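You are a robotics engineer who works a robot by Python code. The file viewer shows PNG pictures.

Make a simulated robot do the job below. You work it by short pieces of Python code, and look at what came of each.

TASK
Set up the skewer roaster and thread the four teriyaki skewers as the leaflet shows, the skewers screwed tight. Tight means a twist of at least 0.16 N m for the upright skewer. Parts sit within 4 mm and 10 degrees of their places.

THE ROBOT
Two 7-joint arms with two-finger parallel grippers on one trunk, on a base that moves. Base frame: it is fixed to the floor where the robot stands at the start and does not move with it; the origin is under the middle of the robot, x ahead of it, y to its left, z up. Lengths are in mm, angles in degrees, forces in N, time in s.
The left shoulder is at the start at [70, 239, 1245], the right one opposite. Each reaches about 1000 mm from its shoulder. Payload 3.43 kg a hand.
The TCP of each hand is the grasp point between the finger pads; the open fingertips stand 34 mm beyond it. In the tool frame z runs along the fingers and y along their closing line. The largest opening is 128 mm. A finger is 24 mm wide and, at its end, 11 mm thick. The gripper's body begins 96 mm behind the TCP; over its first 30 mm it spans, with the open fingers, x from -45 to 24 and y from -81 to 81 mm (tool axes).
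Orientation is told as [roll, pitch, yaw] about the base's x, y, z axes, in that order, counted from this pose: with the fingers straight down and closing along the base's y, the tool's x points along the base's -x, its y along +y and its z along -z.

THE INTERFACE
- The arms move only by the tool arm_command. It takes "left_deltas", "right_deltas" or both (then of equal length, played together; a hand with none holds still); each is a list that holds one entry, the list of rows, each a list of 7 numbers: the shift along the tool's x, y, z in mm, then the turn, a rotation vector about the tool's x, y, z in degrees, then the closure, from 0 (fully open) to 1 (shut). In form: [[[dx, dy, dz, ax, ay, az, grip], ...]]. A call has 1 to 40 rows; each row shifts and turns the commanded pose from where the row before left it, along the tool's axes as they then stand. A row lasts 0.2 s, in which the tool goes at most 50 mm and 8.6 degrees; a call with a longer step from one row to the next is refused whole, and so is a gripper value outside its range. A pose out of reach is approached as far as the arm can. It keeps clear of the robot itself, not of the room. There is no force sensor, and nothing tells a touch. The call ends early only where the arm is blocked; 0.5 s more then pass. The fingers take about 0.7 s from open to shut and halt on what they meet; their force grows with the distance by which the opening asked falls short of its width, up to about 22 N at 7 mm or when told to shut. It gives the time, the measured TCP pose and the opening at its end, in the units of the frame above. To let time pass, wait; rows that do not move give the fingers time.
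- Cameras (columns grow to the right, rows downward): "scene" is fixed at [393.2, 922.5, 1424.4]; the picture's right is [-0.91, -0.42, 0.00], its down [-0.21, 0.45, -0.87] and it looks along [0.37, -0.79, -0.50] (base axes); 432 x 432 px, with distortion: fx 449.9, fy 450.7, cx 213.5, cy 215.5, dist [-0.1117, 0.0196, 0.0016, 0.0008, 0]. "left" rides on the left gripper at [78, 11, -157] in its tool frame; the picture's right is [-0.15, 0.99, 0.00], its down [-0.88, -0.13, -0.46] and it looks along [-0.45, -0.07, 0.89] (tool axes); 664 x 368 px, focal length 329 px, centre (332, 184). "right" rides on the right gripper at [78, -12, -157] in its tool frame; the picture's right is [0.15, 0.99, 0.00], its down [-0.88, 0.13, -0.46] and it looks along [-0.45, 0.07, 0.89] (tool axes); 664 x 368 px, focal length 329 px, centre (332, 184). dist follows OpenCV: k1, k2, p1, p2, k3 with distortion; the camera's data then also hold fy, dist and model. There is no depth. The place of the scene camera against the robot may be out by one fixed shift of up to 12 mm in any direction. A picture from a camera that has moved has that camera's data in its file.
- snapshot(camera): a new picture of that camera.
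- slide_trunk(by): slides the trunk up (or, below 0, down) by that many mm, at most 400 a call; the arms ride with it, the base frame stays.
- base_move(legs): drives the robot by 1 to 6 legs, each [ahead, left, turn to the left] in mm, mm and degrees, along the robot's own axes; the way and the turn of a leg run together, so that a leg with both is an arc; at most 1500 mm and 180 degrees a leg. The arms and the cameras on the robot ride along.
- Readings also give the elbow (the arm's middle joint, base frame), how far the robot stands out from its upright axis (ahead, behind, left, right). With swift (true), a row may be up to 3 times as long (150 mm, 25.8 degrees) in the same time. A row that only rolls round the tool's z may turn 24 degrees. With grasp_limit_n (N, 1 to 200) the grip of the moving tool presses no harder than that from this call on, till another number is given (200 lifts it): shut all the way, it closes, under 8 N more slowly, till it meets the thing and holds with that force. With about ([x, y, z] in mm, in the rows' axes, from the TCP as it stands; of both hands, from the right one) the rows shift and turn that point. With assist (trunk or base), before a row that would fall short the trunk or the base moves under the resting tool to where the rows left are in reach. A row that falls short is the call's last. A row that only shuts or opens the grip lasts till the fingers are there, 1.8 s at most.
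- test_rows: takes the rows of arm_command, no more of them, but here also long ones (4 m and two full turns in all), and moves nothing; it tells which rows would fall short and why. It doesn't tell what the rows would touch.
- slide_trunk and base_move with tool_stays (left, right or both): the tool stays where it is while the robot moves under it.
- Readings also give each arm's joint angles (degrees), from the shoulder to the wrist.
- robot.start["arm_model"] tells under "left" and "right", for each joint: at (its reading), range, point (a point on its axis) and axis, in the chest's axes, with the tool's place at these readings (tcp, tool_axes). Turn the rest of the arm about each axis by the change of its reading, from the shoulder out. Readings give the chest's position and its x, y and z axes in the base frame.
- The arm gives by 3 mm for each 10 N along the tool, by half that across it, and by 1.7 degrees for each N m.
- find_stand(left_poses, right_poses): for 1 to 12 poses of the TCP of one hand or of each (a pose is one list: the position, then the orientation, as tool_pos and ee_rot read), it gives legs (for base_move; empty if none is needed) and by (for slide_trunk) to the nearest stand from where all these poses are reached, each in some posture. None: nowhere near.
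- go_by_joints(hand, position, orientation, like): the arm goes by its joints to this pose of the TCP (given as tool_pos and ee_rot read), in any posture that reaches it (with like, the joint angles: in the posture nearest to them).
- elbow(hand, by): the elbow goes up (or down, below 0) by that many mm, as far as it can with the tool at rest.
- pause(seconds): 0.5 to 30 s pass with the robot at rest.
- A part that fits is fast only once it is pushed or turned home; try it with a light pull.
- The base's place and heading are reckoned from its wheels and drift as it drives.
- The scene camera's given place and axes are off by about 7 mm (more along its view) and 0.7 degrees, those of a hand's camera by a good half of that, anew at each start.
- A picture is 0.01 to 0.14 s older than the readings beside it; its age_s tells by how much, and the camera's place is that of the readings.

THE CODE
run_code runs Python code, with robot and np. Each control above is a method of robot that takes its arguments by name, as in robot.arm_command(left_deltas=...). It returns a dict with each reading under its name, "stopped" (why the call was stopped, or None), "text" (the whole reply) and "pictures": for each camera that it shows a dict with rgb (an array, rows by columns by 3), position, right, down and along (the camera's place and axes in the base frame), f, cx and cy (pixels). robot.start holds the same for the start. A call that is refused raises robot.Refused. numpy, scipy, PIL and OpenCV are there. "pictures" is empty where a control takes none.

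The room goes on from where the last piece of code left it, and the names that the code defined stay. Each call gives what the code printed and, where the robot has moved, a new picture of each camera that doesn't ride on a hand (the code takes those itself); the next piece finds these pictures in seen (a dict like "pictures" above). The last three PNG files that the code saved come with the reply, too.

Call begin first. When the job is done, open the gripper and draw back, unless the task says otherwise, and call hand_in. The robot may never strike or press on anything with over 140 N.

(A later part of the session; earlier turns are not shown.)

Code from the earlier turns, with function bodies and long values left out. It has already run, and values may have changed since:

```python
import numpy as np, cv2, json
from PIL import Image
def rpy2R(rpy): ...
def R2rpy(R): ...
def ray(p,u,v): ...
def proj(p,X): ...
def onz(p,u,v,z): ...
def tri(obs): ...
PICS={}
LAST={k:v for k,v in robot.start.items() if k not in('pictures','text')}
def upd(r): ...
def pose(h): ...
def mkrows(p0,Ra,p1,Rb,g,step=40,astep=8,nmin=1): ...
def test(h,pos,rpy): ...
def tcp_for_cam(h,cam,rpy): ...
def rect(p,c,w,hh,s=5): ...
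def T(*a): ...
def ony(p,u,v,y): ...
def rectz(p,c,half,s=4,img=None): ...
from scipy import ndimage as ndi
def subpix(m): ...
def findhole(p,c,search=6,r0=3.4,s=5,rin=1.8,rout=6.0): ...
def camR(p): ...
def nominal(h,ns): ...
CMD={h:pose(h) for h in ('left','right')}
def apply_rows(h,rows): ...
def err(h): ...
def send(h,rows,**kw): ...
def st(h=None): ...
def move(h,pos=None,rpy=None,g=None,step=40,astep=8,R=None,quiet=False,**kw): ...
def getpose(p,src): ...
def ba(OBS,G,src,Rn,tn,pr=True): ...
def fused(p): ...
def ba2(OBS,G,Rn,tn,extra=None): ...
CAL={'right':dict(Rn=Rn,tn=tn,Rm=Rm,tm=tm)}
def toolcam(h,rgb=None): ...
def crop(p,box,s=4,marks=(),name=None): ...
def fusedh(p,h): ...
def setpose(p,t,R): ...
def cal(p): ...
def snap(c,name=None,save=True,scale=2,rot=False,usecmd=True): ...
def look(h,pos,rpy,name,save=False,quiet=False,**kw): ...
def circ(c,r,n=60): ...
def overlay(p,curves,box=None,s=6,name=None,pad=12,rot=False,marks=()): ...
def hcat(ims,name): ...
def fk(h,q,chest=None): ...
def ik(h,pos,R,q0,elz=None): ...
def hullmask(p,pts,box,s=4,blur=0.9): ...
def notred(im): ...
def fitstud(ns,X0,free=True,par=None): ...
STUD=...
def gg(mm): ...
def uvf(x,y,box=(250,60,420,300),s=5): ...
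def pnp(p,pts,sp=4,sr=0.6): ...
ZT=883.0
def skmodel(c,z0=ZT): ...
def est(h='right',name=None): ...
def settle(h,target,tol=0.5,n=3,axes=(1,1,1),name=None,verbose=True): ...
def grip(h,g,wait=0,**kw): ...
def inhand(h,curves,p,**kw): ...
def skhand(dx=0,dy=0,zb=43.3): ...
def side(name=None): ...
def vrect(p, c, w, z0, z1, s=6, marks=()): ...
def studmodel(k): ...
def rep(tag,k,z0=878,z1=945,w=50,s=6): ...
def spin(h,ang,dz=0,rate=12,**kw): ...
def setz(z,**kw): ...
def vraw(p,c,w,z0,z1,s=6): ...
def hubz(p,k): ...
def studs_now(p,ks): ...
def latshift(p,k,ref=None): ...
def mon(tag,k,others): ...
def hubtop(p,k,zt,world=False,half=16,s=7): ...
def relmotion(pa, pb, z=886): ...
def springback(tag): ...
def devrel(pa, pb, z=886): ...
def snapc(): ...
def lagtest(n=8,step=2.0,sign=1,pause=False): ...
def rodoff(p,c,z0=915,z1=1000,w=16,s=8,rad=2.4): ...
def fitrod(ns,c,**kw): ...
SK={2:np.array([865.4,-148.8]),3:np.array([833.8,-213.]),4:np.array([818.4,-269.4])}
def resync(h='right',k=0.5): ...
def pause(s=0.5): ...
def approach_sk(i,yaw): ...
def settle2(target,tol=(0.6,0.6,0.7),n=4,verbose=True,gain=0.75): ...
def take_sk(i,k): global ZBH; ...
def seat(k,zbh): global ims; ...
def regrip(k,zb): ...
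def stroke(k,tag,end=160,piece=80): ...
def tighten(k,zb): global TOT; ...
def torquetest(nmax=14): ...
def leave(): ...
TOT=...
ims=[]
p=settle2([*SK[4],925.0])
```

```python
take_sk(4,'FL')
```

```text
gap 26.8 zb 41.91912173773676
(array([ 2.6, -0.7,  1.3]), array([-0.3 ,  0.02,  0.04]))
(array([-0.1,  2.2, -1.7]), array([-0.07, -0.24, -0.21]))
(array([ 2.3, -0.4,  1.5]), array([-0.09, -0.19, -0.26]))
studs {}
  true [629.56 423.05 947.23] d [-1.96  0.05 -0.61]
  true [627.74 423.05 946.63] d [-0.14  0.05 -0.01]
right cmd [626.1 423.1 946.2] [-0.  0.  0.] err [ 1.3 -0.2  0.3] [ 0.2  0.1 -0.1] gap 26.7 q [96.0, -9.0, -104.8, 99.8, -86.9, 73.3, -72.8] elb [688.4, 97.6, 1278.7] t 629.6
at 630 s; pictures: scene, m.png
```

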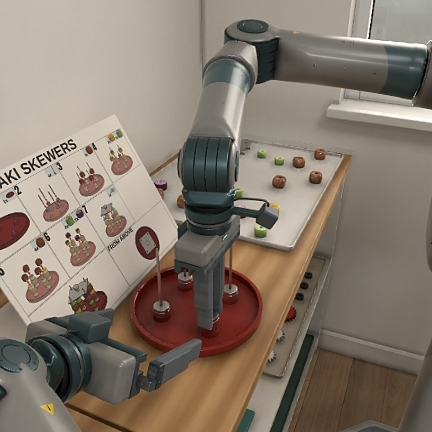

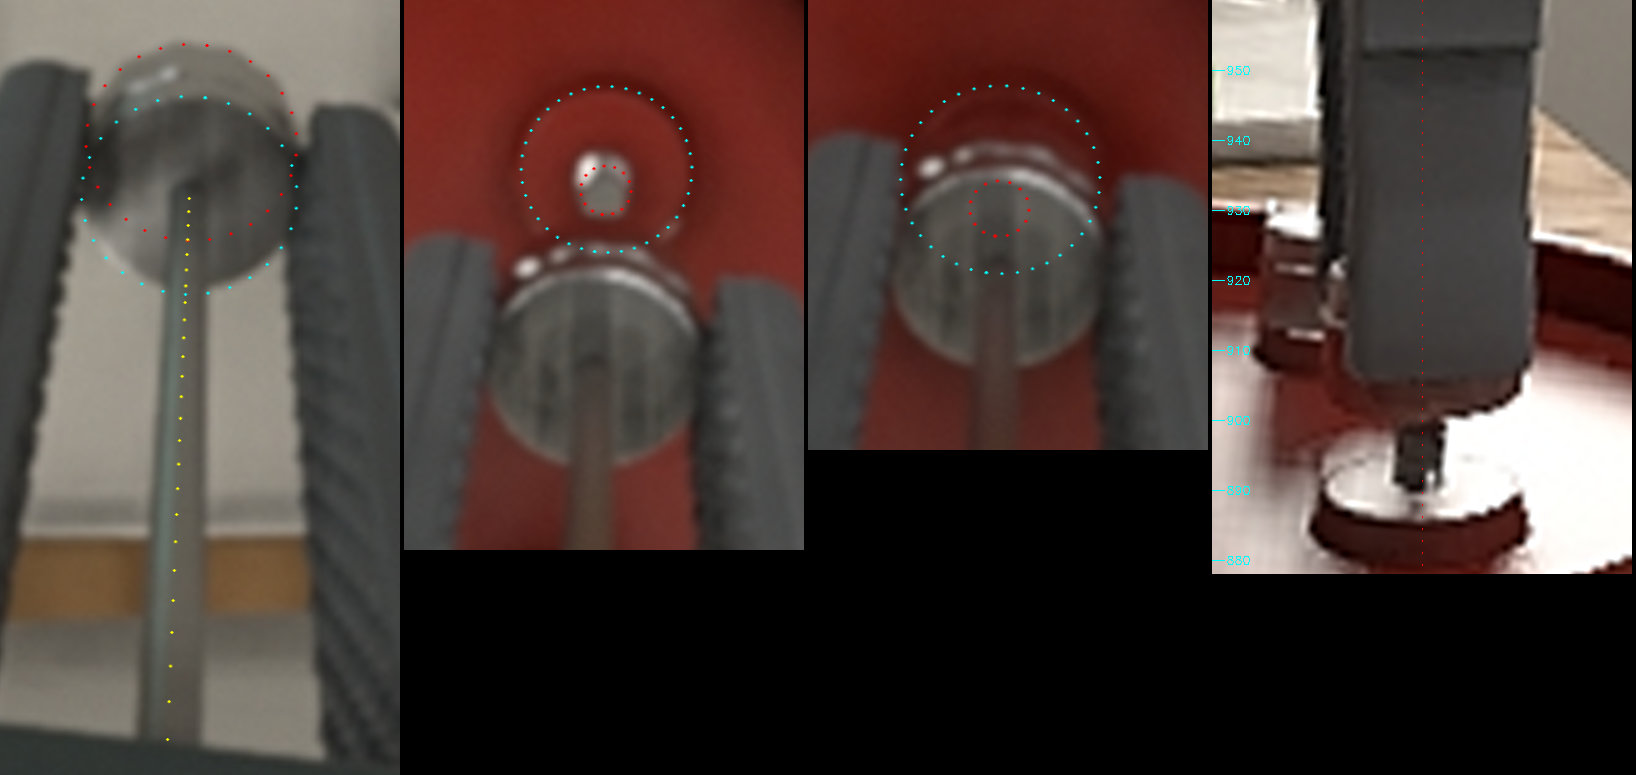

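```python
move('right',CMD['right'][0]+[0.7,-0.4,0],quiet=True);pause()
seat('FL',42.3)
```

```text
off 0.4264340834276936
d1.0 cmd [626.83 422.73 943.57] true [627.38 422.82 943.44] yaw 0.0 roterr [0.12 0.14 0.01] gap 26.7 q7 -72.8
     hub bottom vs stud top 0.4
d-1.5 cmd [626.83 422.73 941.07] true [626.99 422.93 943.22] yaw 0.0 roterr [0.15 0.   0.01] gap 26.7 q7 -72.6
     hub bottom vs stud top 0.2
d-3.5 cmd [626.83 422.73 939.07] true [627.46 422.74 939.26] yaw -0.0 roterr [ 0.12 -0.   -0.02] gap 26.7 q7 -72.5
     hub bottom vs stud top -3.7
d-5.5 cmd [626.83 422.73 937.07] true [627.46 422.76 939.25] yaw -0.0 roterr [ 0.12  0.   -0.02] gap 26.7 q7 -72.6
     hub bottom vs stud top -3.7
at 635 s; pictures: scene, m.png
```

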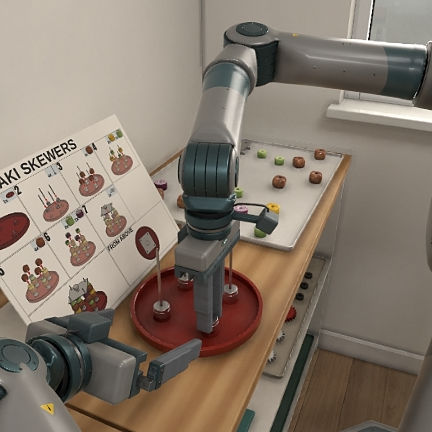

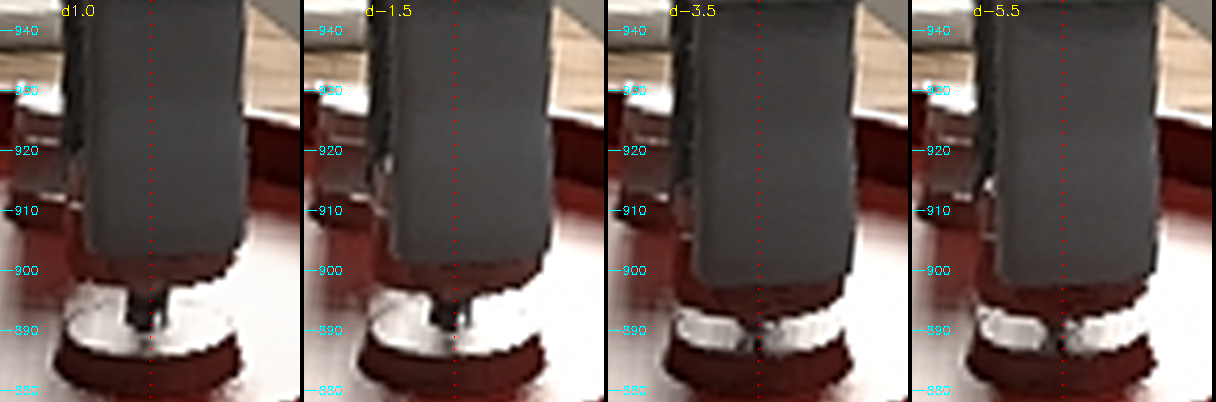

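```python
ims=[]
TOT=stroke('FL','a',end=160)
for i in range(3):
    regrip('FL',896.3-TOT/360*1.25);TOT+=stroke('FL',f'b{i}')
print(TOT);hcat(ims[-4:],'m0');st('right')
```

```text
a cmd [626.83 422.73 936.27] true [627.64 423.13 938.31] yaw 127.3 roterr [ 0.31 -0.07 -0.14] gap 26.7 q7 159.5
      turned 233 gaps [26.7, 26.7, 26.7, 26.7] hub [895.33, 0.22, 0.57]
 regrip at [627.82 422.9  939.19] cmd [626.83 422.73 936.27] q7 -156.8 gap 27.4
b0 cmd [626.83 422.73 935.17] true [627.39 423.26 937.32] yaw 127.3 roterr [0.37 0.18 0.15] gap 27.4 q7 159.6
      turned 317 gaps [27.4, 27.4, 27.4, 27.4, 27.4] hub [894.23, 1.24, 0.56]
 regrip at [626.99 422.26 938.45] cmd [626.54 423.01 934.56] q7 -156.3 gap 26.5
b1 cmd [626.54 423.01 933.47] true [628.71 423.5  936.52] yaw 127.6 roterr [0.39 0.   0.08] gap 26.4 q7 159.7
      turned 316 gaps [26.5, 26.5, 26.4, 26.4, 26.4] hub [892.87, -0.54, 0.56]
 regrip at [627.33 423.71 938.  ] cmd [627.08 423.17 933.38] q7 -156.6 gap 27.2
b2 cmd [627.08 423.17 932.28] true [626.78 423.69 936.77] yaw 127.5 roterr [-0.21 -0.14  0.13] gap 27.2 q7 160.0
      turned 317 gaps [27.2, 27.2, 27.2, 27.2, 27.2] hub [891.61, 0.51, 0.58]
1182.3000000000002
right cmd [627.1 423.2 932.3] [ -0.   -0.  127.4] err [-0.7  0.5  4.5] [-0.2 -0.2  0.1] gap 27.2 q [93.6, -9.0, -103.0, 99.5, -88.9, 76.2, 160.0] elb [691.3, 99.3, 1254.6] t 690.7
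at 691 s; pictures: scene, m0.png
```

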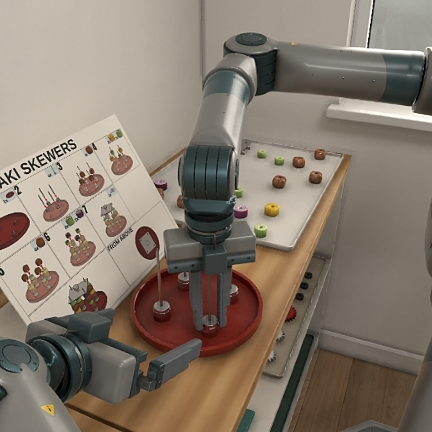

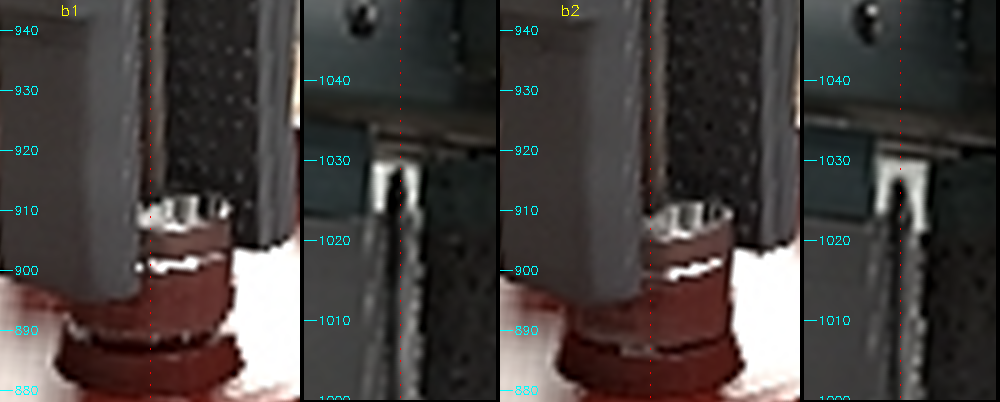

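```python
ims=[]
print(tighten('FL',892.3))
torquetest()
t=rep('fin','FL');print(hubz(PICS['fins'],'FL'))
hcat(ims,'m');st('right')
```

```text
regrip at [626.93 423.51 935.09] cmd [627.76 422.91 931.48] q7 -156.6 gap 26.7
  gaps [26.7, 26.7, 26.6, 26.6, 26.6, 26.6, 26.6, 26.6, 26.6, 26.6, 26.6, 26.6, 26.6, 26.7, 26.9, 26.8, 27.1] TOT 1486.3000000000002
 regrip at [626.9  422.83 934.32] cmd [627.51 422.77 927.85] q7 -156.7 gap 27.3
  gaps [27.3, 26.7, 27.2, 27.2, 26.7] TOT 1562.3000000000002
True
  lag [(0.42, 26.7), (1.01, 26.7)]
springback (-0.567, array([-1.12,  0.9 ]), 0.933) q7 -77.6 -77.1 yaw 4.8 4.3
fin cmd [627.51 422.77 927.65] true [629.36 421.03 933.47] yaw 4.3 roterr [0.13 0.08 0.16] gap 39.8 q7 -77.1
(np.float64(885.3), np.float64(4.0), 0.44)
right cmd [627.5 422.8 927.7] [-0.   0.   4.2] err [ 1.5 -1.6  6.6] [0.1 0.  0.2] gap 39.8 q [91.1, -8.3, -102.5, 99.2, -91.1, 77.2, -77.1] elb [691.8, 91.7, 1245.3] t 727.9
at 728 s; pictures: scene, m.png
```

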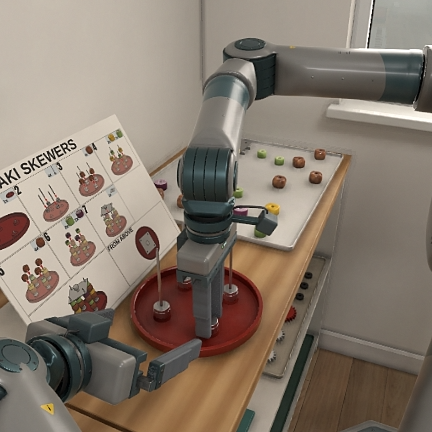

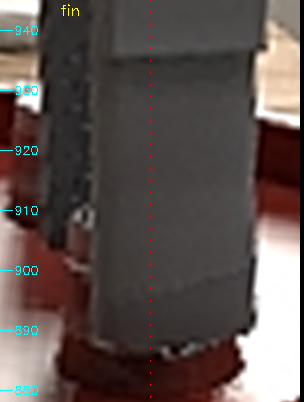

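```python
leave()
move('right',[640,378,1100],[0,0,0],g=0.0,quiet=True)
look('right',[620,378,1090],[0,0,0],'t0',True)
Image.fromarray(vrect(side('f2'),np.array([674,423.]),170,872,1042,6)).save('f2.png')
look('right',[674,330,1090],[0,0,-90],'t1')
look('right',[674,440,1090],[0,0,-90],'t2')
look('right',[740,378,1090],[0,0,-180],'t3')
def tipmodel(): return [np.array([np.r_[STUD[k],z] for z in np.arange(1027.3,905,-6)]) for k in STUD]
ims=[overlay(PICS[n],tipmodel(),s=2.5) for n in ['t0','t1','t2','t3']]
hcat(ims,'m');
```

```text
(array([ 1.9, -1.7,  5.8]), array([0.13, 0.08, 0.16]))
(array([-0.5,  2.1, -0.4]), array([-0.03,  0.02, -0.08]))
t0 [ 620.  378. 1090.] err [-1.3 -2.  -0.1] [-0.1  0.  -0.1] q [103.7, -1.2, -90.1, 107.3, -77.1, 85.6, -72.3] elb [687.4, 42.9, 1346.8]
t1 [ 674.  330. 1090.] err [-1.2  0.8 -0.6] [-0.3 -0.1  0.1] q [109.1, 5.1, -98.6, 105.7, -73.4, 78.9, 7.1] elb [679.7, -2.9, 1384.9]
t2 [ 674.  440. 1090.] err [-1.4  1.5  1.3] [-0.2 -0.1  0. ] q [107.8, -9.2, -96.9, 89.4, -72.3, 80.8, 5.6] elb [673.9, 102.3, 1372.5]
t3 [ 740.  378. 1090.] err [-0.4  0.7  1.1] [-0.1 -0.1  0.2] q [114.3, -3.1, -108.3, 87.9, -64.1, 72.9, 82.6] elb [663.1, 57.1, 1413.0]
at 742 s; pictures: scene, t0.png, f2.png, m.png
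```

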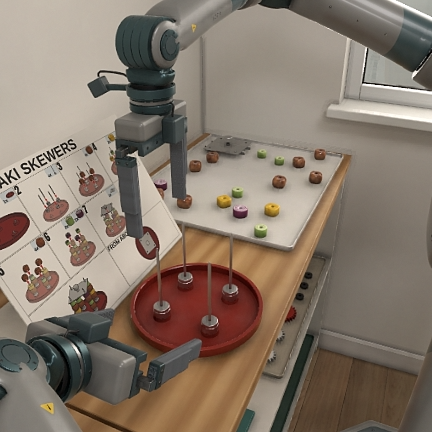

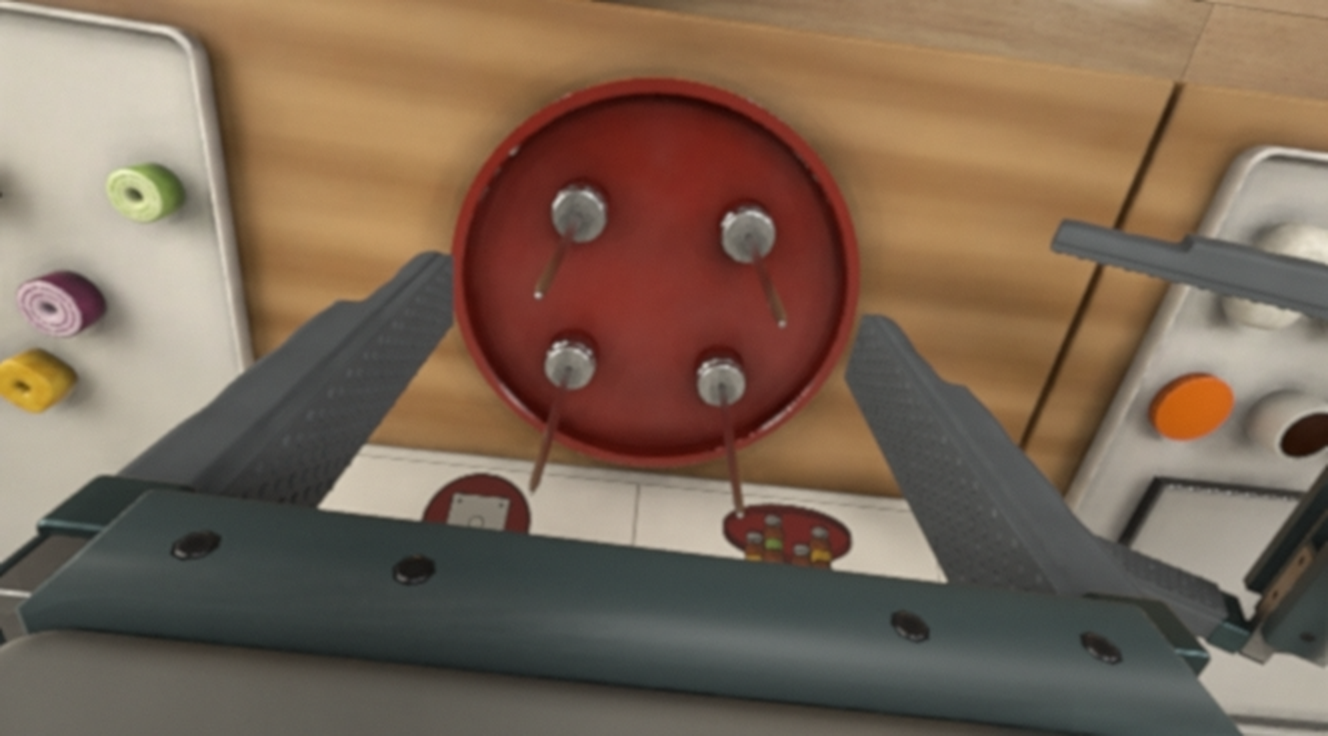

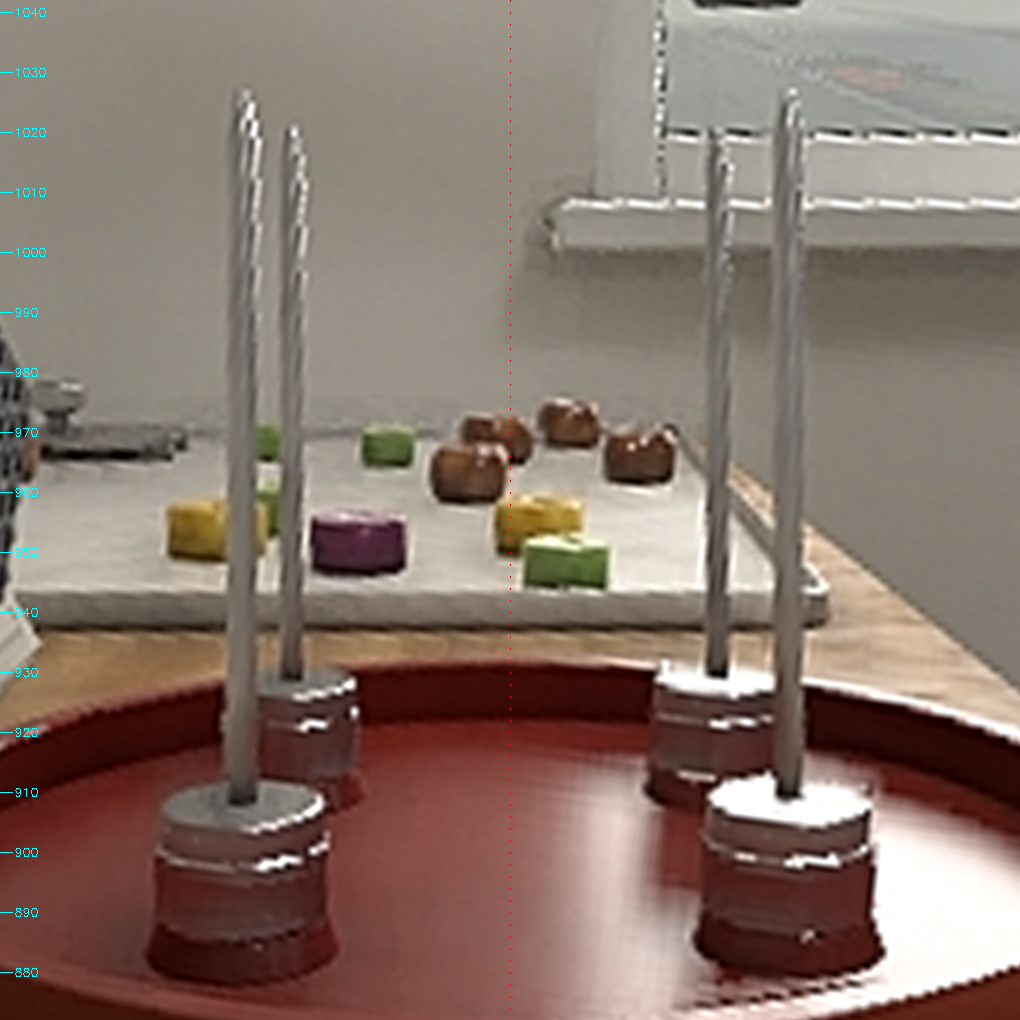

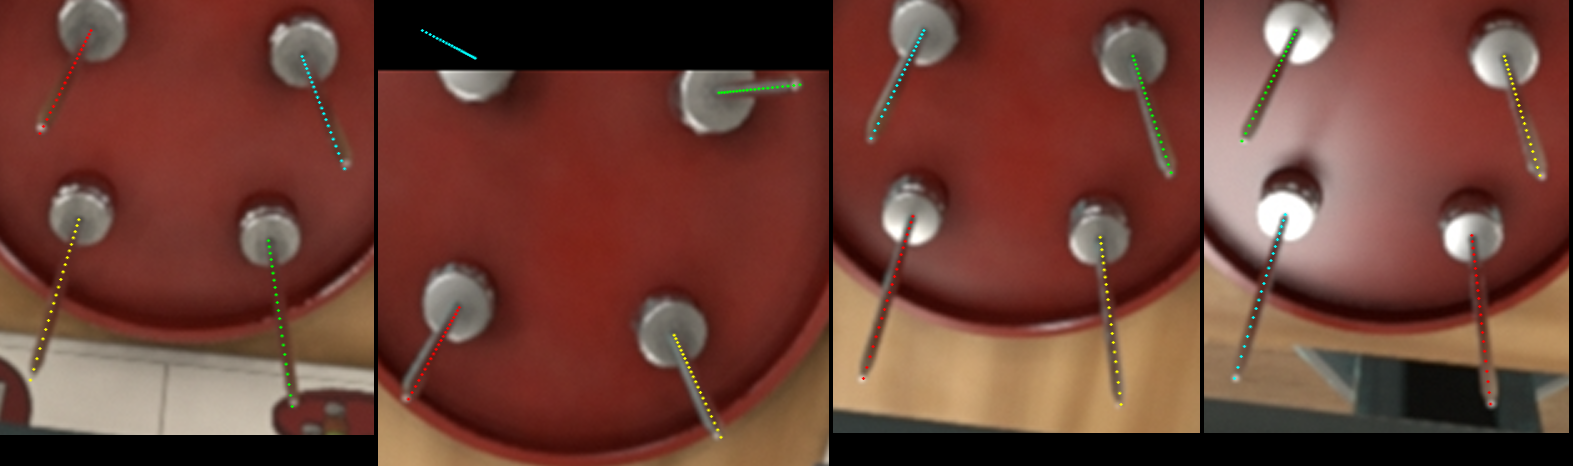

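```python
move('right',[720,150,1100],[0,0,-60],quiet=True)
look('right',[680,-170,1040],[0,0,0],'g0',True)
print(resync())
look('right',[650,-290,1040],[0,0,0],'g1',True)
```

```text
g0 [ 680. -170. 1040.] err [-1.  -0.5  3.9] [ 0.2 -0.1  0.1] q [102.5, 73.0, -99.7, 120.9, -85.8, 89.8, -132.9] elb [422.4, -395.2, 1276.2]
(array([-1.2, -0.8,  3.8]), array([ 0.2 , -0.06,  0.08]))
g1 [ 650. -290. 1040.] err [0.2 0.2 3.5] [ 0.3 -0.1  0.1] q [101.3, 85.3, -96.9, 113.8, -87.4, 93.3, -152.0] elb [338.1, -420.2, 1259.2]
at 750 s; pictures: scene, g0.png, g1.png
```

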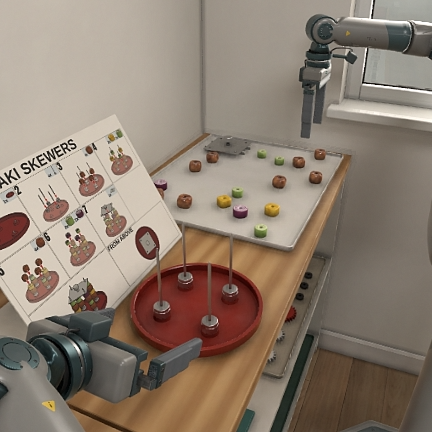

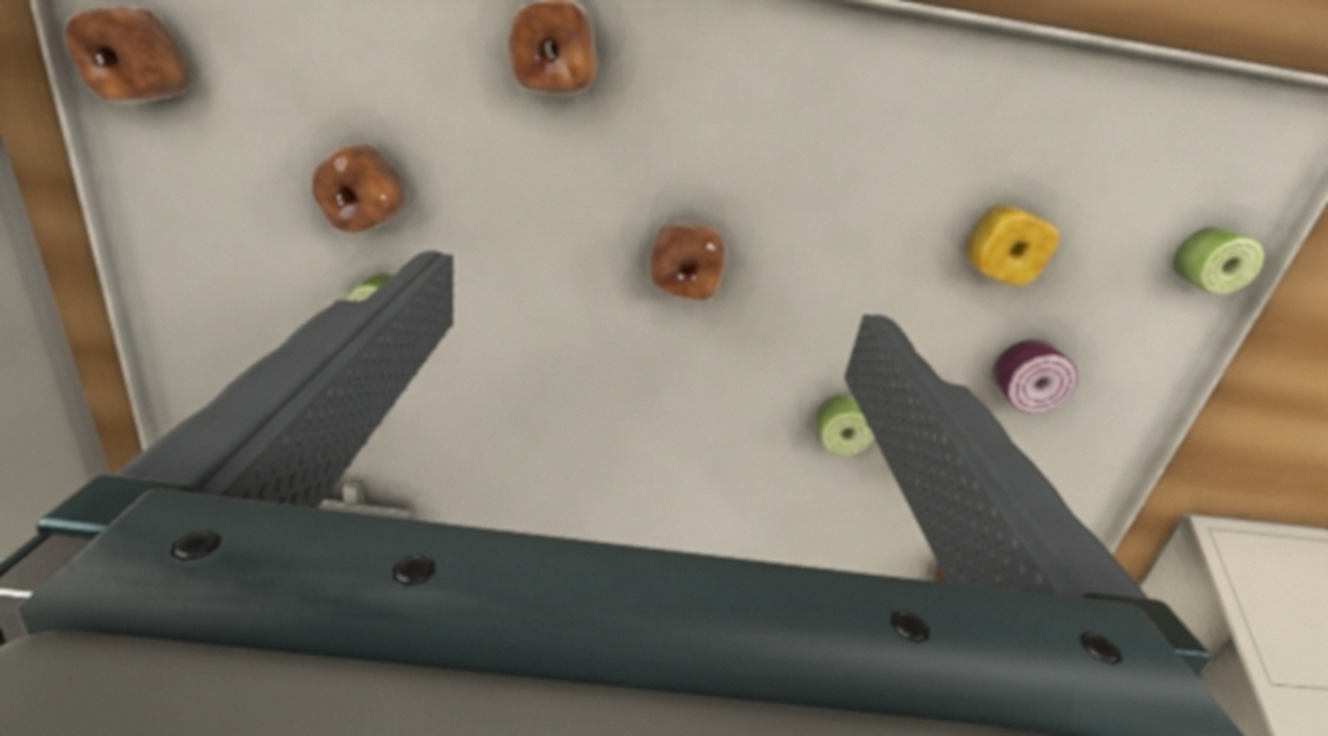

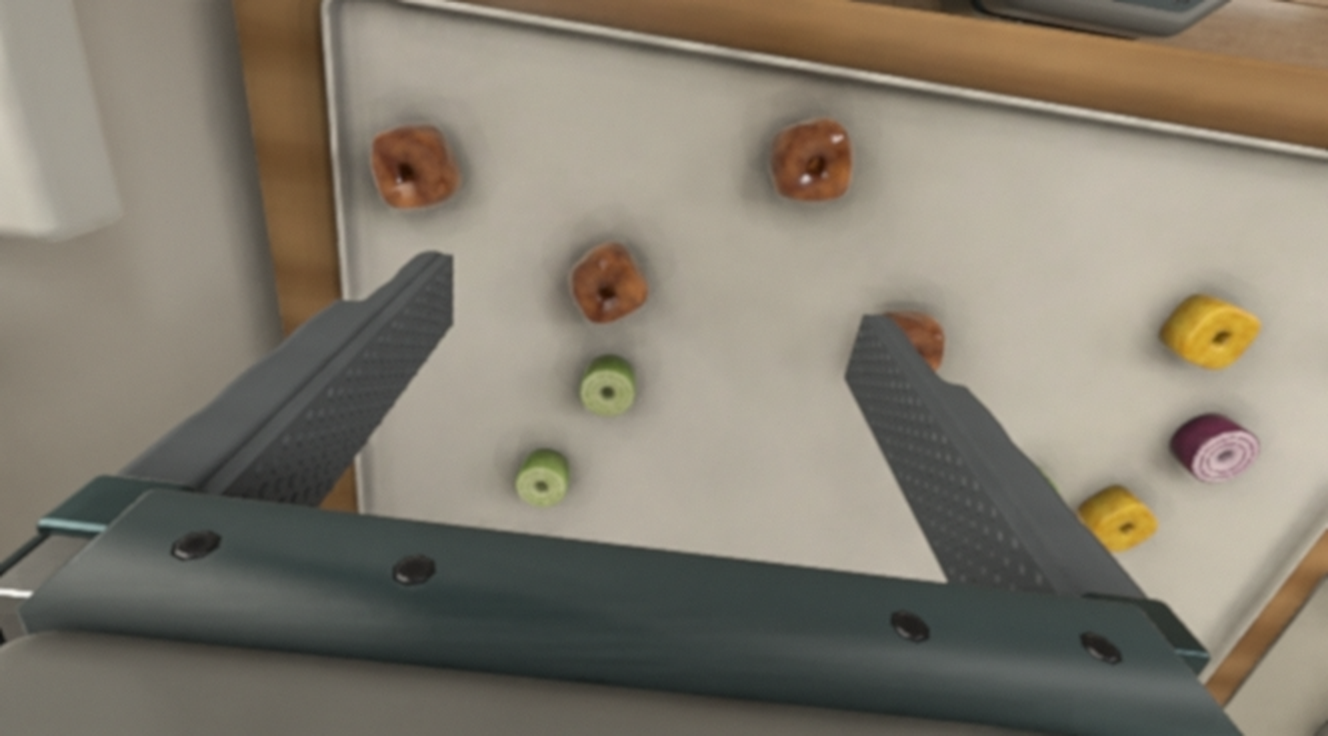

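```python
for nm,a in {'m5':[('g0',687,269),('e2',855,141)],'m6':[('g0',549,49),('g1',815,164)],'m7':[('g0',346,197),('g1',607,292),('e2',550,67)],'m8':[('g0',105,57),('g1',404,173)]}.items(): print(nm,*T(*a))
S2=snap('scene','S2',save=False)
hcat([crop(S2,(310,80,400,140),8),crop(PICS['f2'],(300,175,380,235),8)[::-1,::-1],crop(PICS['g1'],(0,60,80,135),6.4)],'m');
```

```text
m5 [ 693.36 -155.61  910.53] [0.37, 0.37]
m6 [ 610.69 -226.43  905.81] [0.33, 0.33]
m7 [ 682.71 -310.68  910.72] [0.89, 0.9, 0.59]
m8 [ 640.99 -404.56  909.27] [0.15, 0.15]
at 750 s; pictures: m.png
```

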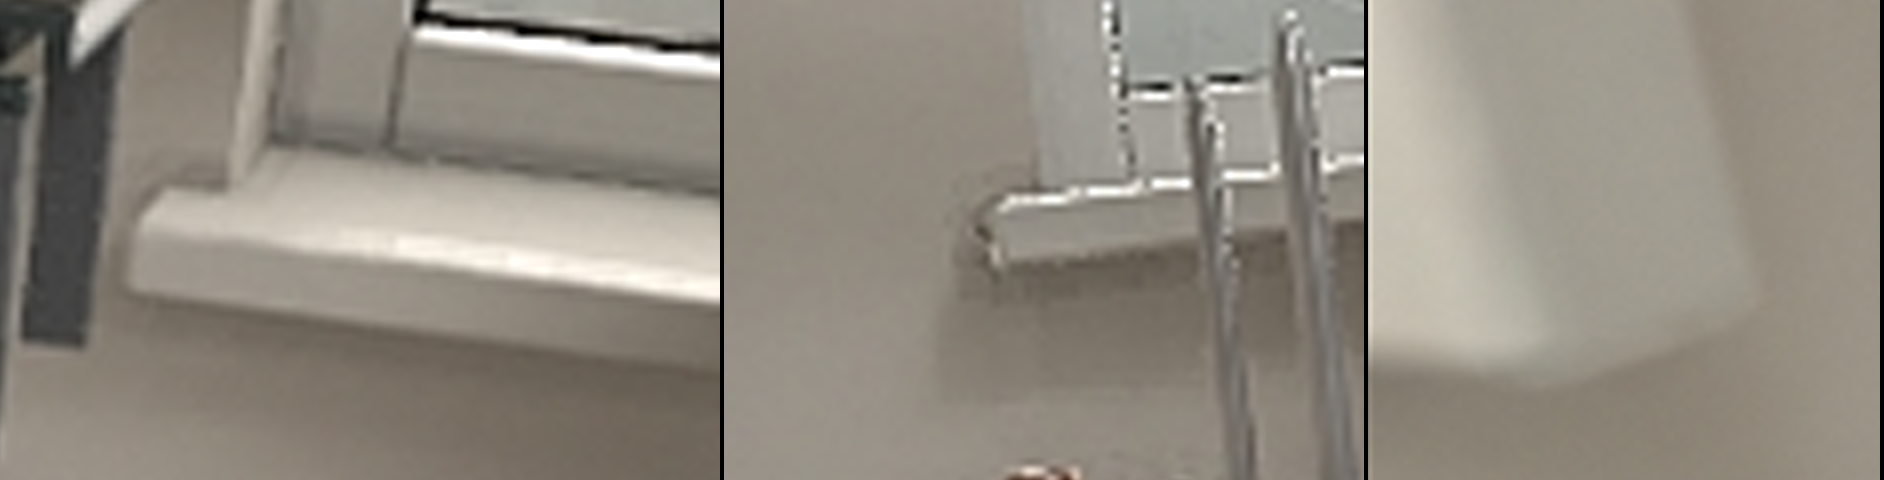

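```python
f2=PICS['f2'];g1=PICS['g1']
bx=(300,175,380,235)
print('top corner',tri([(S2,310+135/8,80+222/8),(f2,*uvf(1000-724,205,bx,8)),(g1,(1540-1368)/6.4,60+380/6.4)]))
print('bottom corner',tri([(S2,310+132/8,80+290/8),(f2,*uvf(1000-724,262,bx,8)),(g1,(1755-1368)/6.4,60+315/6.4)]))
print('wall at sill top',onz(S2,310+165/8,80+187/8,1038),onz(S2,310+230/8,80+192/8,1038),onz(S2,310+268/8,80+148/8,1038))
print('table corner/edge',onz(g1,236/2,0,879),onz(g1,283/2,335/2,879))
```

```text
top corner (array([ 643.92, -457.88, 1027.95]), [3.12, 3.75, 0.64])
bottom corner (array([ 644.94, -459.63, 1001.24]), [0.97, 1.52, 1.08])
wall at sill top [ 640.96 -483.26 1038.  ] [ 616.39 -488.41 1038.  ] [ 614.93 -561.92 1038.  ]
table corner/edge [ 585.09 -485.09  879.  ] [ 745.68 -482.58  879.  ]
at 750 s; pictures: none, as the robot has not moved
```

```python
FOOD={'m1':(872.7,55.6),'m2':(952.2,54.4),'m3':(949.7,-153),'m4':(932.3,-235.4),'m5':(693.4,-155.6),'m6':(610.7,-226.4),'m7':(682.7,-310.7),'m8':(641,-404.6),
 'l1':(774.1,-54.4),'l2':(654.6,100),'l3':(740.5,-305),'l4':(806.6,-335.5),'p1':(662.3,-3.1),'p2':(785.2,7.1),'o1':(977.6,-7.1),'o2':(728.9,37.2)}
FOOD={k:np.array(v,float) for k,v in FOOD.items()}
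HH={'m':26.,'l':20.,'p':20.,'o':20.}
def shape(p,c,zm,s=4,half=32):
    im=rectz(p,np.r_[c[:2],zm],half,s);f=im.astype(np.float32)
    sat=(f.max(2)-f.min(2))/(f.max(2)+8)
    m=ndi.binary_fill_holes(ndi.binary_closing(sat>0.30,iterations=4));lab,n=ndi.label(m);m=lab==lab[half*s,half*s]
    ys,xs=np.nonzero(m);X=-(ys/s-half);Yy=-(xs/s-half);cx,cy=X.mean(),Yy.mean()
    zc=(X-cx)+1j*(Yy-cy);m4=(zc**4).sum()/(np.abs(zc)**4).sum()
    face=(np.degrees(np.angle(m4))/4+45+45)%90-45
    return c[:2]+[cx,cy],face,abs(m4),np.sqrt(m.sum())/s,im
def foodview(p,k):
    c=FOOD[k];h=HH[k[0]]
    cs,face,a,size,im=shape(p,c,ZT+h/2)
    X,sc=findhole(p,np.r_[cs,ZT+h-1],search=4)
    im=im.copy();s=4;half=32
    for ang in (face,face+90):
        d=np.array([np.cos(np.radians(ang)),np.sin(np.radians(ang))])*25
        q=[(int((half-(v[1]-c[1]))*s),int((half-(v[0]-c[0]))*s)) for v in (cs-d,cs+d)];cv2.line(im,*q,(0,255,255),1)
    cv2.putText(im,k,(5,15),0,0.5,(255,255,0),1)
    print(k,'sil',cs,'hole',X[:2],round(float(sc),2),'face',round(face,1),round(a,3),'size',round(size,1))
    return cs,X[:2],face,im
ims=[foodview(PICS[n],k)[3] for k,n in [('m5','g0'),('m6','g0'),('m6','g1'),('m7','g1'),('m8','g1')]]
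ims2=[foodview(PICS[n],k)[3] for k,n in [('m1','e1'),('m2','e1'),('m3','e1'),('m4','e1'),('p1','c0')]]
ims3=[foodview(PICS[n],k)[3] for k,n in [('p2','k1'),('p2','c5'),('p1','c12'),('l3','e2'),('o1','e1')]]
Image.fromarray(np.vstack([hcat(ims,None),hcat(ims2,None),hcat(ims3,None)])).save('m.png')
```

```text
m5 sil [ 694.95 -154.4 ] hole [ 693.41 -154.47] 0.79 face 0.7 0.158 size 34.0
m6 sil [ 611.1  -226.69] hole [ 610.22 -226.66] 0.49 face 12.2 0.142 size 33.1
m6 sil [ 611.19 -225.32] hole [ 610.04 -225.96] 0.7 face 16.8 0.167 size 33.7
m7 sil [ 683.95 -310.43] hole [ 682.62 -310.69] 0.88 face 39.8 0.181 size 34.1
m8 sil [ 641.33 -404.83] hole [ 639.71 -403.94] 0.82 face 17.7 0.154 size 34.6
m1 sil [873.22  53.99] hole [871.8   53.24] 0.82 face 18.8 0.053 size 35.0
m2 sil [952.99  55.83] hole [951.04  54.55] 0.77 face 12.8 0.107 size 35.3
m3 sil [ 950.15 -153.62] hole [ 948.96 -154.48] 0.7 face 27.1 0.171 size 33.7
m4 sil [ 932.86 -237.02] hole [ 931.02 -235.84] 0.81 face 7.6 0.118 size 34.4
p1 sil [663.84  -2.93] hole [661.82  -2.37] 0.91 face -11.8 0.156 size 33.6
p2 sil [784.73   6.96] hole [784.97   7.43] 0.88 face -36.6 0.174 size 33.9
p2 sil [786.37   5.7 ] hole [785.16   6.72] 0.89 face -35.6 0.161 size 35.9
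p1 sil [664.14  -4.78] hole [662.42  -4.31] 0.92 face -13.3 0.152 size 35.5
l3 sil [ 736.69 -301.2 ] hole [ 740.69 -305.2 ] 0.99 face 2.6 0.328 size 12.5
o1 sil [977.88  -6.83] hole [978.28  -6.84] 0.99 face -0.0 0.429 size 63.4
at 750 s; pictures: m.png
```

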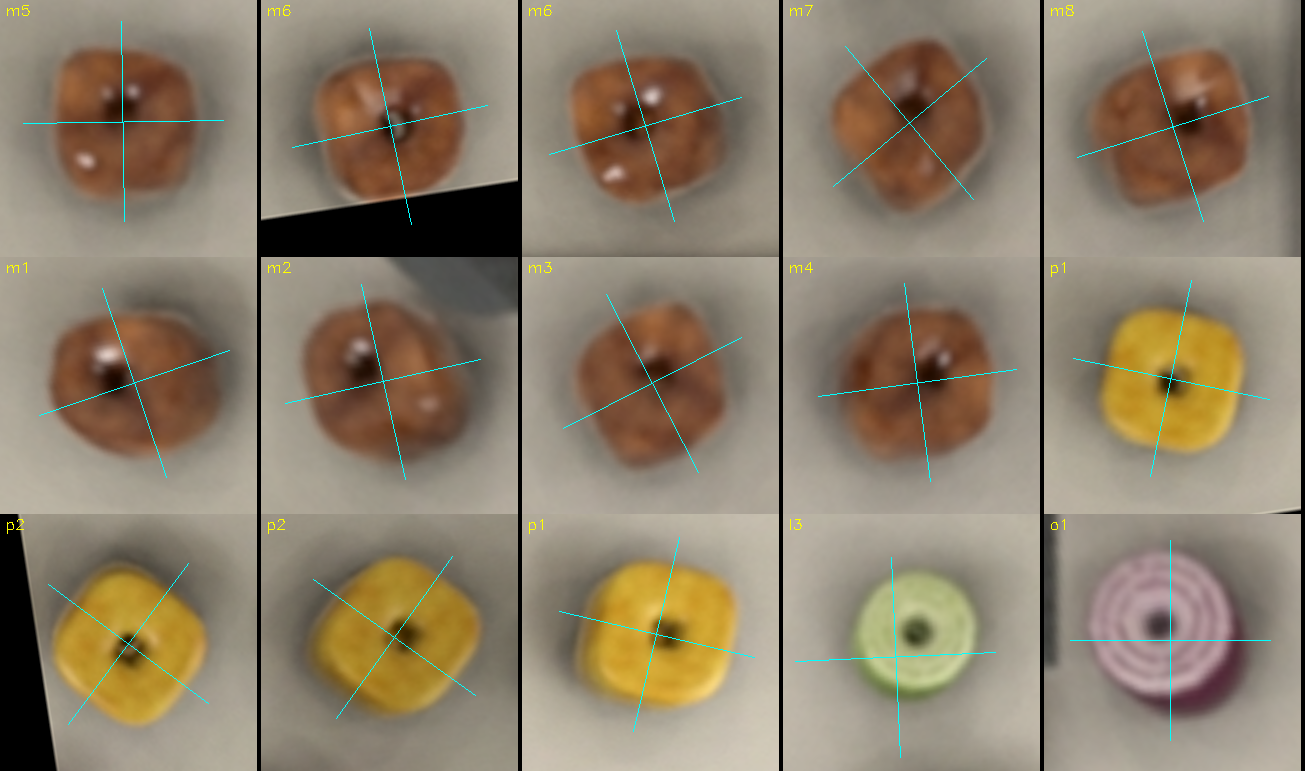

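```python
HELD={}
def tool_hole(p,zt,guess=(0,0)):
    # hole centre in tool axes on the plane z=zt (tool); work in a flipped frame so rectz applies
    F=np.diag([1.,-1,-1]);c=CAL['right']
    q=dict(position=F@c['tm'],right=F@c['Rm'][:,0],down=F@c['Rm'][:,1],along=F@c['Rm'][:,2],f=328.8,cx=332.,cy=184.,rgb=p['rgb'])
    X,sc=findhole(q,np.array([guess[0],-guess[1],-zt]),search=4)
    return F@X,sc
def pick(k,yaw,N=10,op=58,zg=920.5,hover=1000,refit=False):
    h=HH[k[0]]
    move('right',[*FOOD[k],1060],[0,0,yaw],g=gg(op),quiet=True)
    move('right',[*FOOD[k],hover],[0,0,yaw],quiet=True,step=25);pause();e=resync()
    p=est('right','pk0')[2]
    X,sc=findhole(p,np.r_[FOOD[k],ZT+h-0.5],search=5)
    if k[0] in 'mp':
        cs,hx,face,im=foodview(p,k)
        dy=(face-yaw+45)%90-45
        if abs(dy)<25 or refit: yaw+=dy
    print(' hole',X,round(float(sc),2),'moved',X[:2]-FOOD[k],'yaw',round(yaw,1),'resync',e)
    if np.linalg.norm(X[:2]-FOOD[k])>4: raise RuntimeError('hole off')
    c=X[:2]
    move('right',[*c,935],[0,0,yaw],quiet=True,step=18);pause();resync()
    move('right',[*c,zg+1],[0,0,yaw],quiet=True,step=6);pause()
    p=settle2([*c,zg],tol=(0.9,0.9,1.0),n=2,verbose=False)
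    grip('right',gg(42 if k[0]!='l' else 36))
    g=grip('right',1.0,1,grasp_limit_n=N);t,R,p0=est('right','pk1')
    zb=t[2]-ZT
    move('right',CMD['right'][0]+[0,0,25],quiet=True,step=10);pause()
    t,R,p=est('right','pk2');hx,sc=tool_hole(p,zb-h+0.5)
    print(' gap',g,LAST['right_finger_gap'],'zb',round(zb,1),'hole in tool',hx,round(float(sc),2),'elb',LAST['right_elbow'])
    HELD.update(k=k,zb=zb,h=h,hole=hx,gap=LAST['right_finger_gap'])
    cv=[circ(hx,3.4,14)]
    return [overlay(PICS['pk0'],[circ(X,3.4,14)],s=5,pad=32),inhand('right',cv,p0,box=(280,125,380,220),s=4),inhand('right',cv,p,box=(280,125,380,220),s=4)]
hcat(pick('m5',0),'m');
```

```text
m5 sil [ 693.99 -155.36] hole [ 692.66 -155.33] 0.77 face 0.1 0.157 size 33.9
 hole [ 692.5  -155.34  908.5 ] 0.77 moved [-0.9   0.26] yaw 0.1 resync (array([-1. ,  2. , -0.5]), array([-0.16, -0.18, -0.02]))
 gap 37.2 37.2 zb 38.2 hole in tool [-0.53  0.27 12.7 ] 0.73 elb [451.1, -385.3, 1241.8]
at 760 s; pictures: scene, m.png
```

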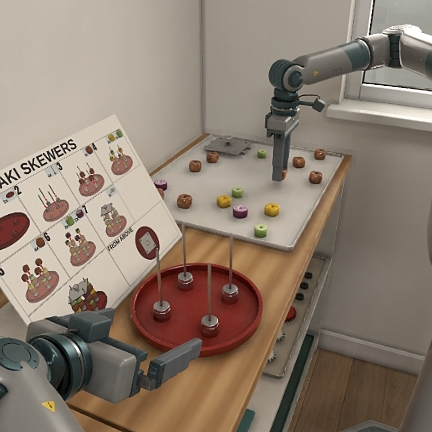

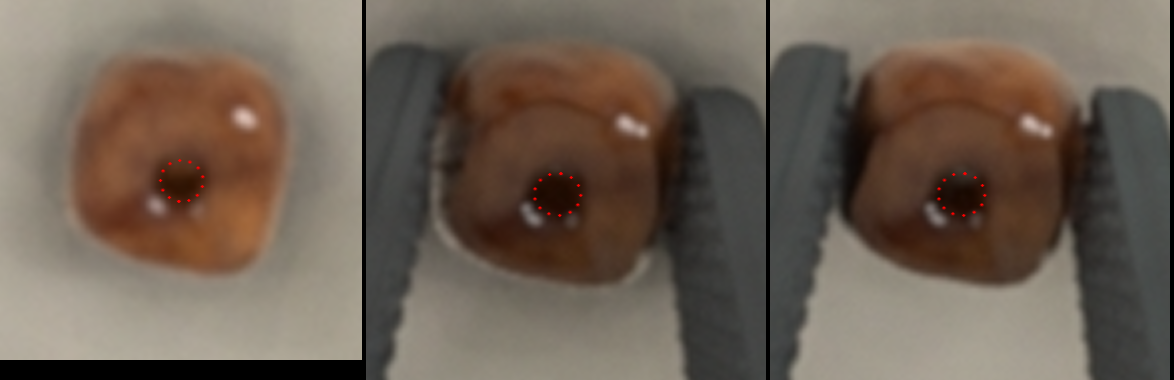

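```python
ZTIP=1027.3;YAW0=1.5
STACK={k:[] for k in STUD}
def tcp_over(k,z):
    R=CMD['right'][1];o=R@np.array([HELD['hole'][0],HELD['hole'][1],0])
    return np.array([*(STUD[k]-o[:2]),z])
def carry(k,rpy=None):
    rpy=[0,0,YAW0] if rpy is None else rpy
    c=CMD['right'][0];move('right',[c[0],c[1],1100],quiet=True,step=35)
    if c[0]>800: move('right',[760,100,1105],quiet=True)
    move('right',[*STUD[k],1105],rpy,quiet=True);pause();e=resync();print(' resync',e)
    move('right',[*STUD[k],1105],rpy,quiet=True)
    t,R,p=est('right','cy0');hx,sc=tool_hole(p,HELD['hole'][2],HELD['hole'][:2]);print(' hole now',hx,round(float(sc),2),'gap',LAST['right_finger_gap'])
    if sc>0.6 and np.linalg.norm(hx-HELD['hole'])<2: HELD['hole']=(hx+HELD['hole'])/2
    zz=ZTIP+HELD['zb']+6
    move('right',tcp_over(k,zz),quiet=True,step=12);pause()
    p=settle2(tcp_over(k,zz),tol=(0.8,0.8,2),n=3,verbose=False);print(' at',p['T'][0],'want',tcp_over(k,zz))
    return [overlay(PICS['cy0'],[np.array([np.r_[STUD[k],z] for z in np.arange(1027.3,905,-8)])],box=(280,80,380,220),s=4),vrect(side(),STUD[k],70,1000,1075,7)]
hcat(carry('BL'),'m');
```

```text
resync (array([ 0.5,  0.5, -1.3]), array([-0.3 ,  0.1 , -0.12]))
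 hole now [ 0.19  0.33 12.7 ] 0.73 gap 37.2
 at [ 717.96  424.91 1071.8 ] want [ 717.54  425.29 1071.5 ]
at 769 s; pictures: scene, m.png
```

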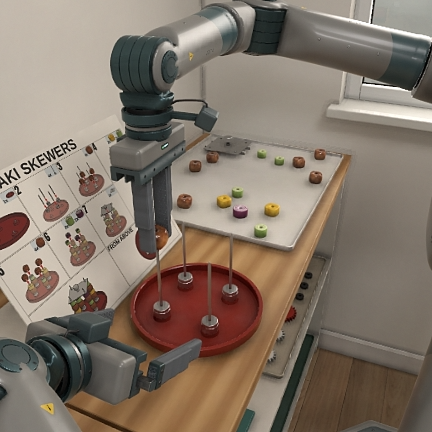

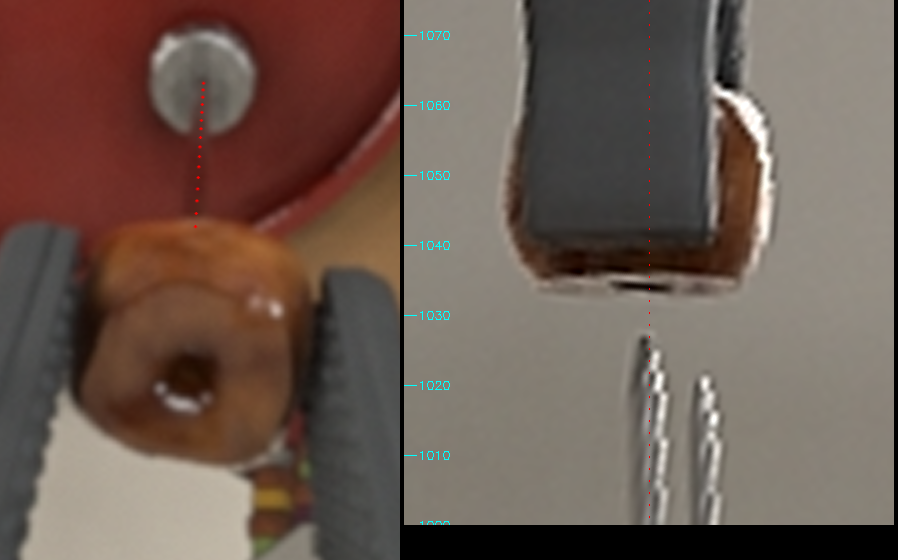

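```python
def enter(k):
    c=CMD['right'][0].copy();t0=est('right')[0]
    setz(c[2]-14,step=3);pause();t1,R,p1=est('right');s1=side()
    lag=t1[2]-(t0[2]-14);print(' after 14 mm: true',t1,'lag',round(lag,1))
    hx,sc=tool_hole(p1,HELD['hole'][2],HELD['hole'][:2]);print(' hole',hx,round(float(sc),2),'gap',LAST['right_finger_gap'])
    out=[vrect(s1,STUD[k],60,985,1065,5)]
    if lag>2.8 or np.linalg.norm(hx-HELD['hole'])>2.2:
        print('CAUGHT?');return False,out+[crop(p1,(280,110,380,220),4)]
    setz(c[2]-45,step=6);pause();t2,R,p2=est('right');print(' after 45 mm: true',t2,'lag',round(t2[2]-(t0[2]-45),1))
    return True,out+[crop(p2,(280,125,380,235),4),vrect(side(),STUD[k],60,975,1055,5)]
ok,ims=enter('BL');hcat(ims,'m');
```

```text
after 14 mm: true [ 717.39  425.93 1058.34] lag 0.5
 hole [ 0.03  0.35 12.7 ] 0.72 gap 37.2
 after 45 mm: true [ 718.56  425.64 1026.49] lag -0.3
at 774 s; pictures: scene, m.png
```

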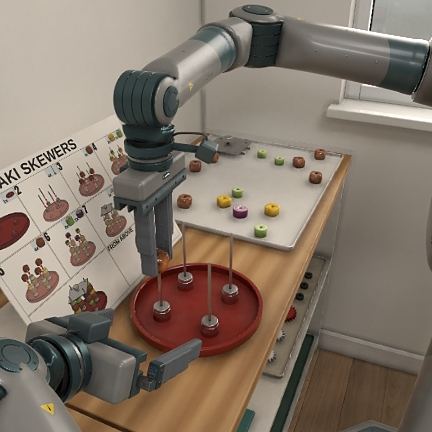

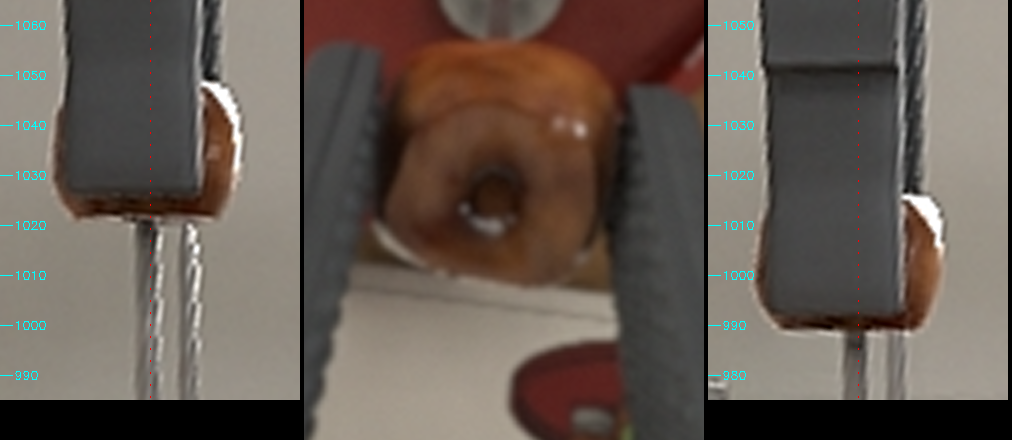

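```python
ZHUB=908.5
TOP={k:ZHUB for k in STUD}
def finish(k):
    zs=TOP[k]+HELD['zb'];off=est('right')[0][2]-CMD['right'][0][2]
    if CMD['right'][0][2]+off>zs+6: setz(zs+4-off,step=12);pause()
    t,R,p=est('right');off=t[2]-CMD['right'][0][2]
    hx,sc=tool_hole(p,HELD['hole'][2],HELD['hole'][:2])
    print(' near seat: true',t,'seat',round(zs,1),'off',round(off,1),'gap',LAST['right_finger_gap'])
    setz(zs-1.0-off,step=2.5);pause();t,R,p=est('right');print(' pressed: true',t)
    a=crop(p,(280,125,380,235),4)
    grip('right',gg(HELD['gap']+14),1);pause()
    resync('right',0.7)
    move('right',[*CMD['right'][0][:2],CMD['right'][0][2]+30],quiet=True,step=15)
    move('right',[*CMD['right'][0][:2],1100],quiet=True,step=35);pause();resync()
    STACK[k].append(HELD['k']);TOP[k]+=HELD['h']
    return [a,vrect(side(),STUD[k],70,880,1035,4)]
hcat(finish('BL'),'m');
```

```text
near seat: true [718.7  425.02 951.21] seat 946.7 off -1.0 gap 37.2
 pressed: true [718.03 424.59 947.22]
at 781 s; pictures: scene, m.png
```

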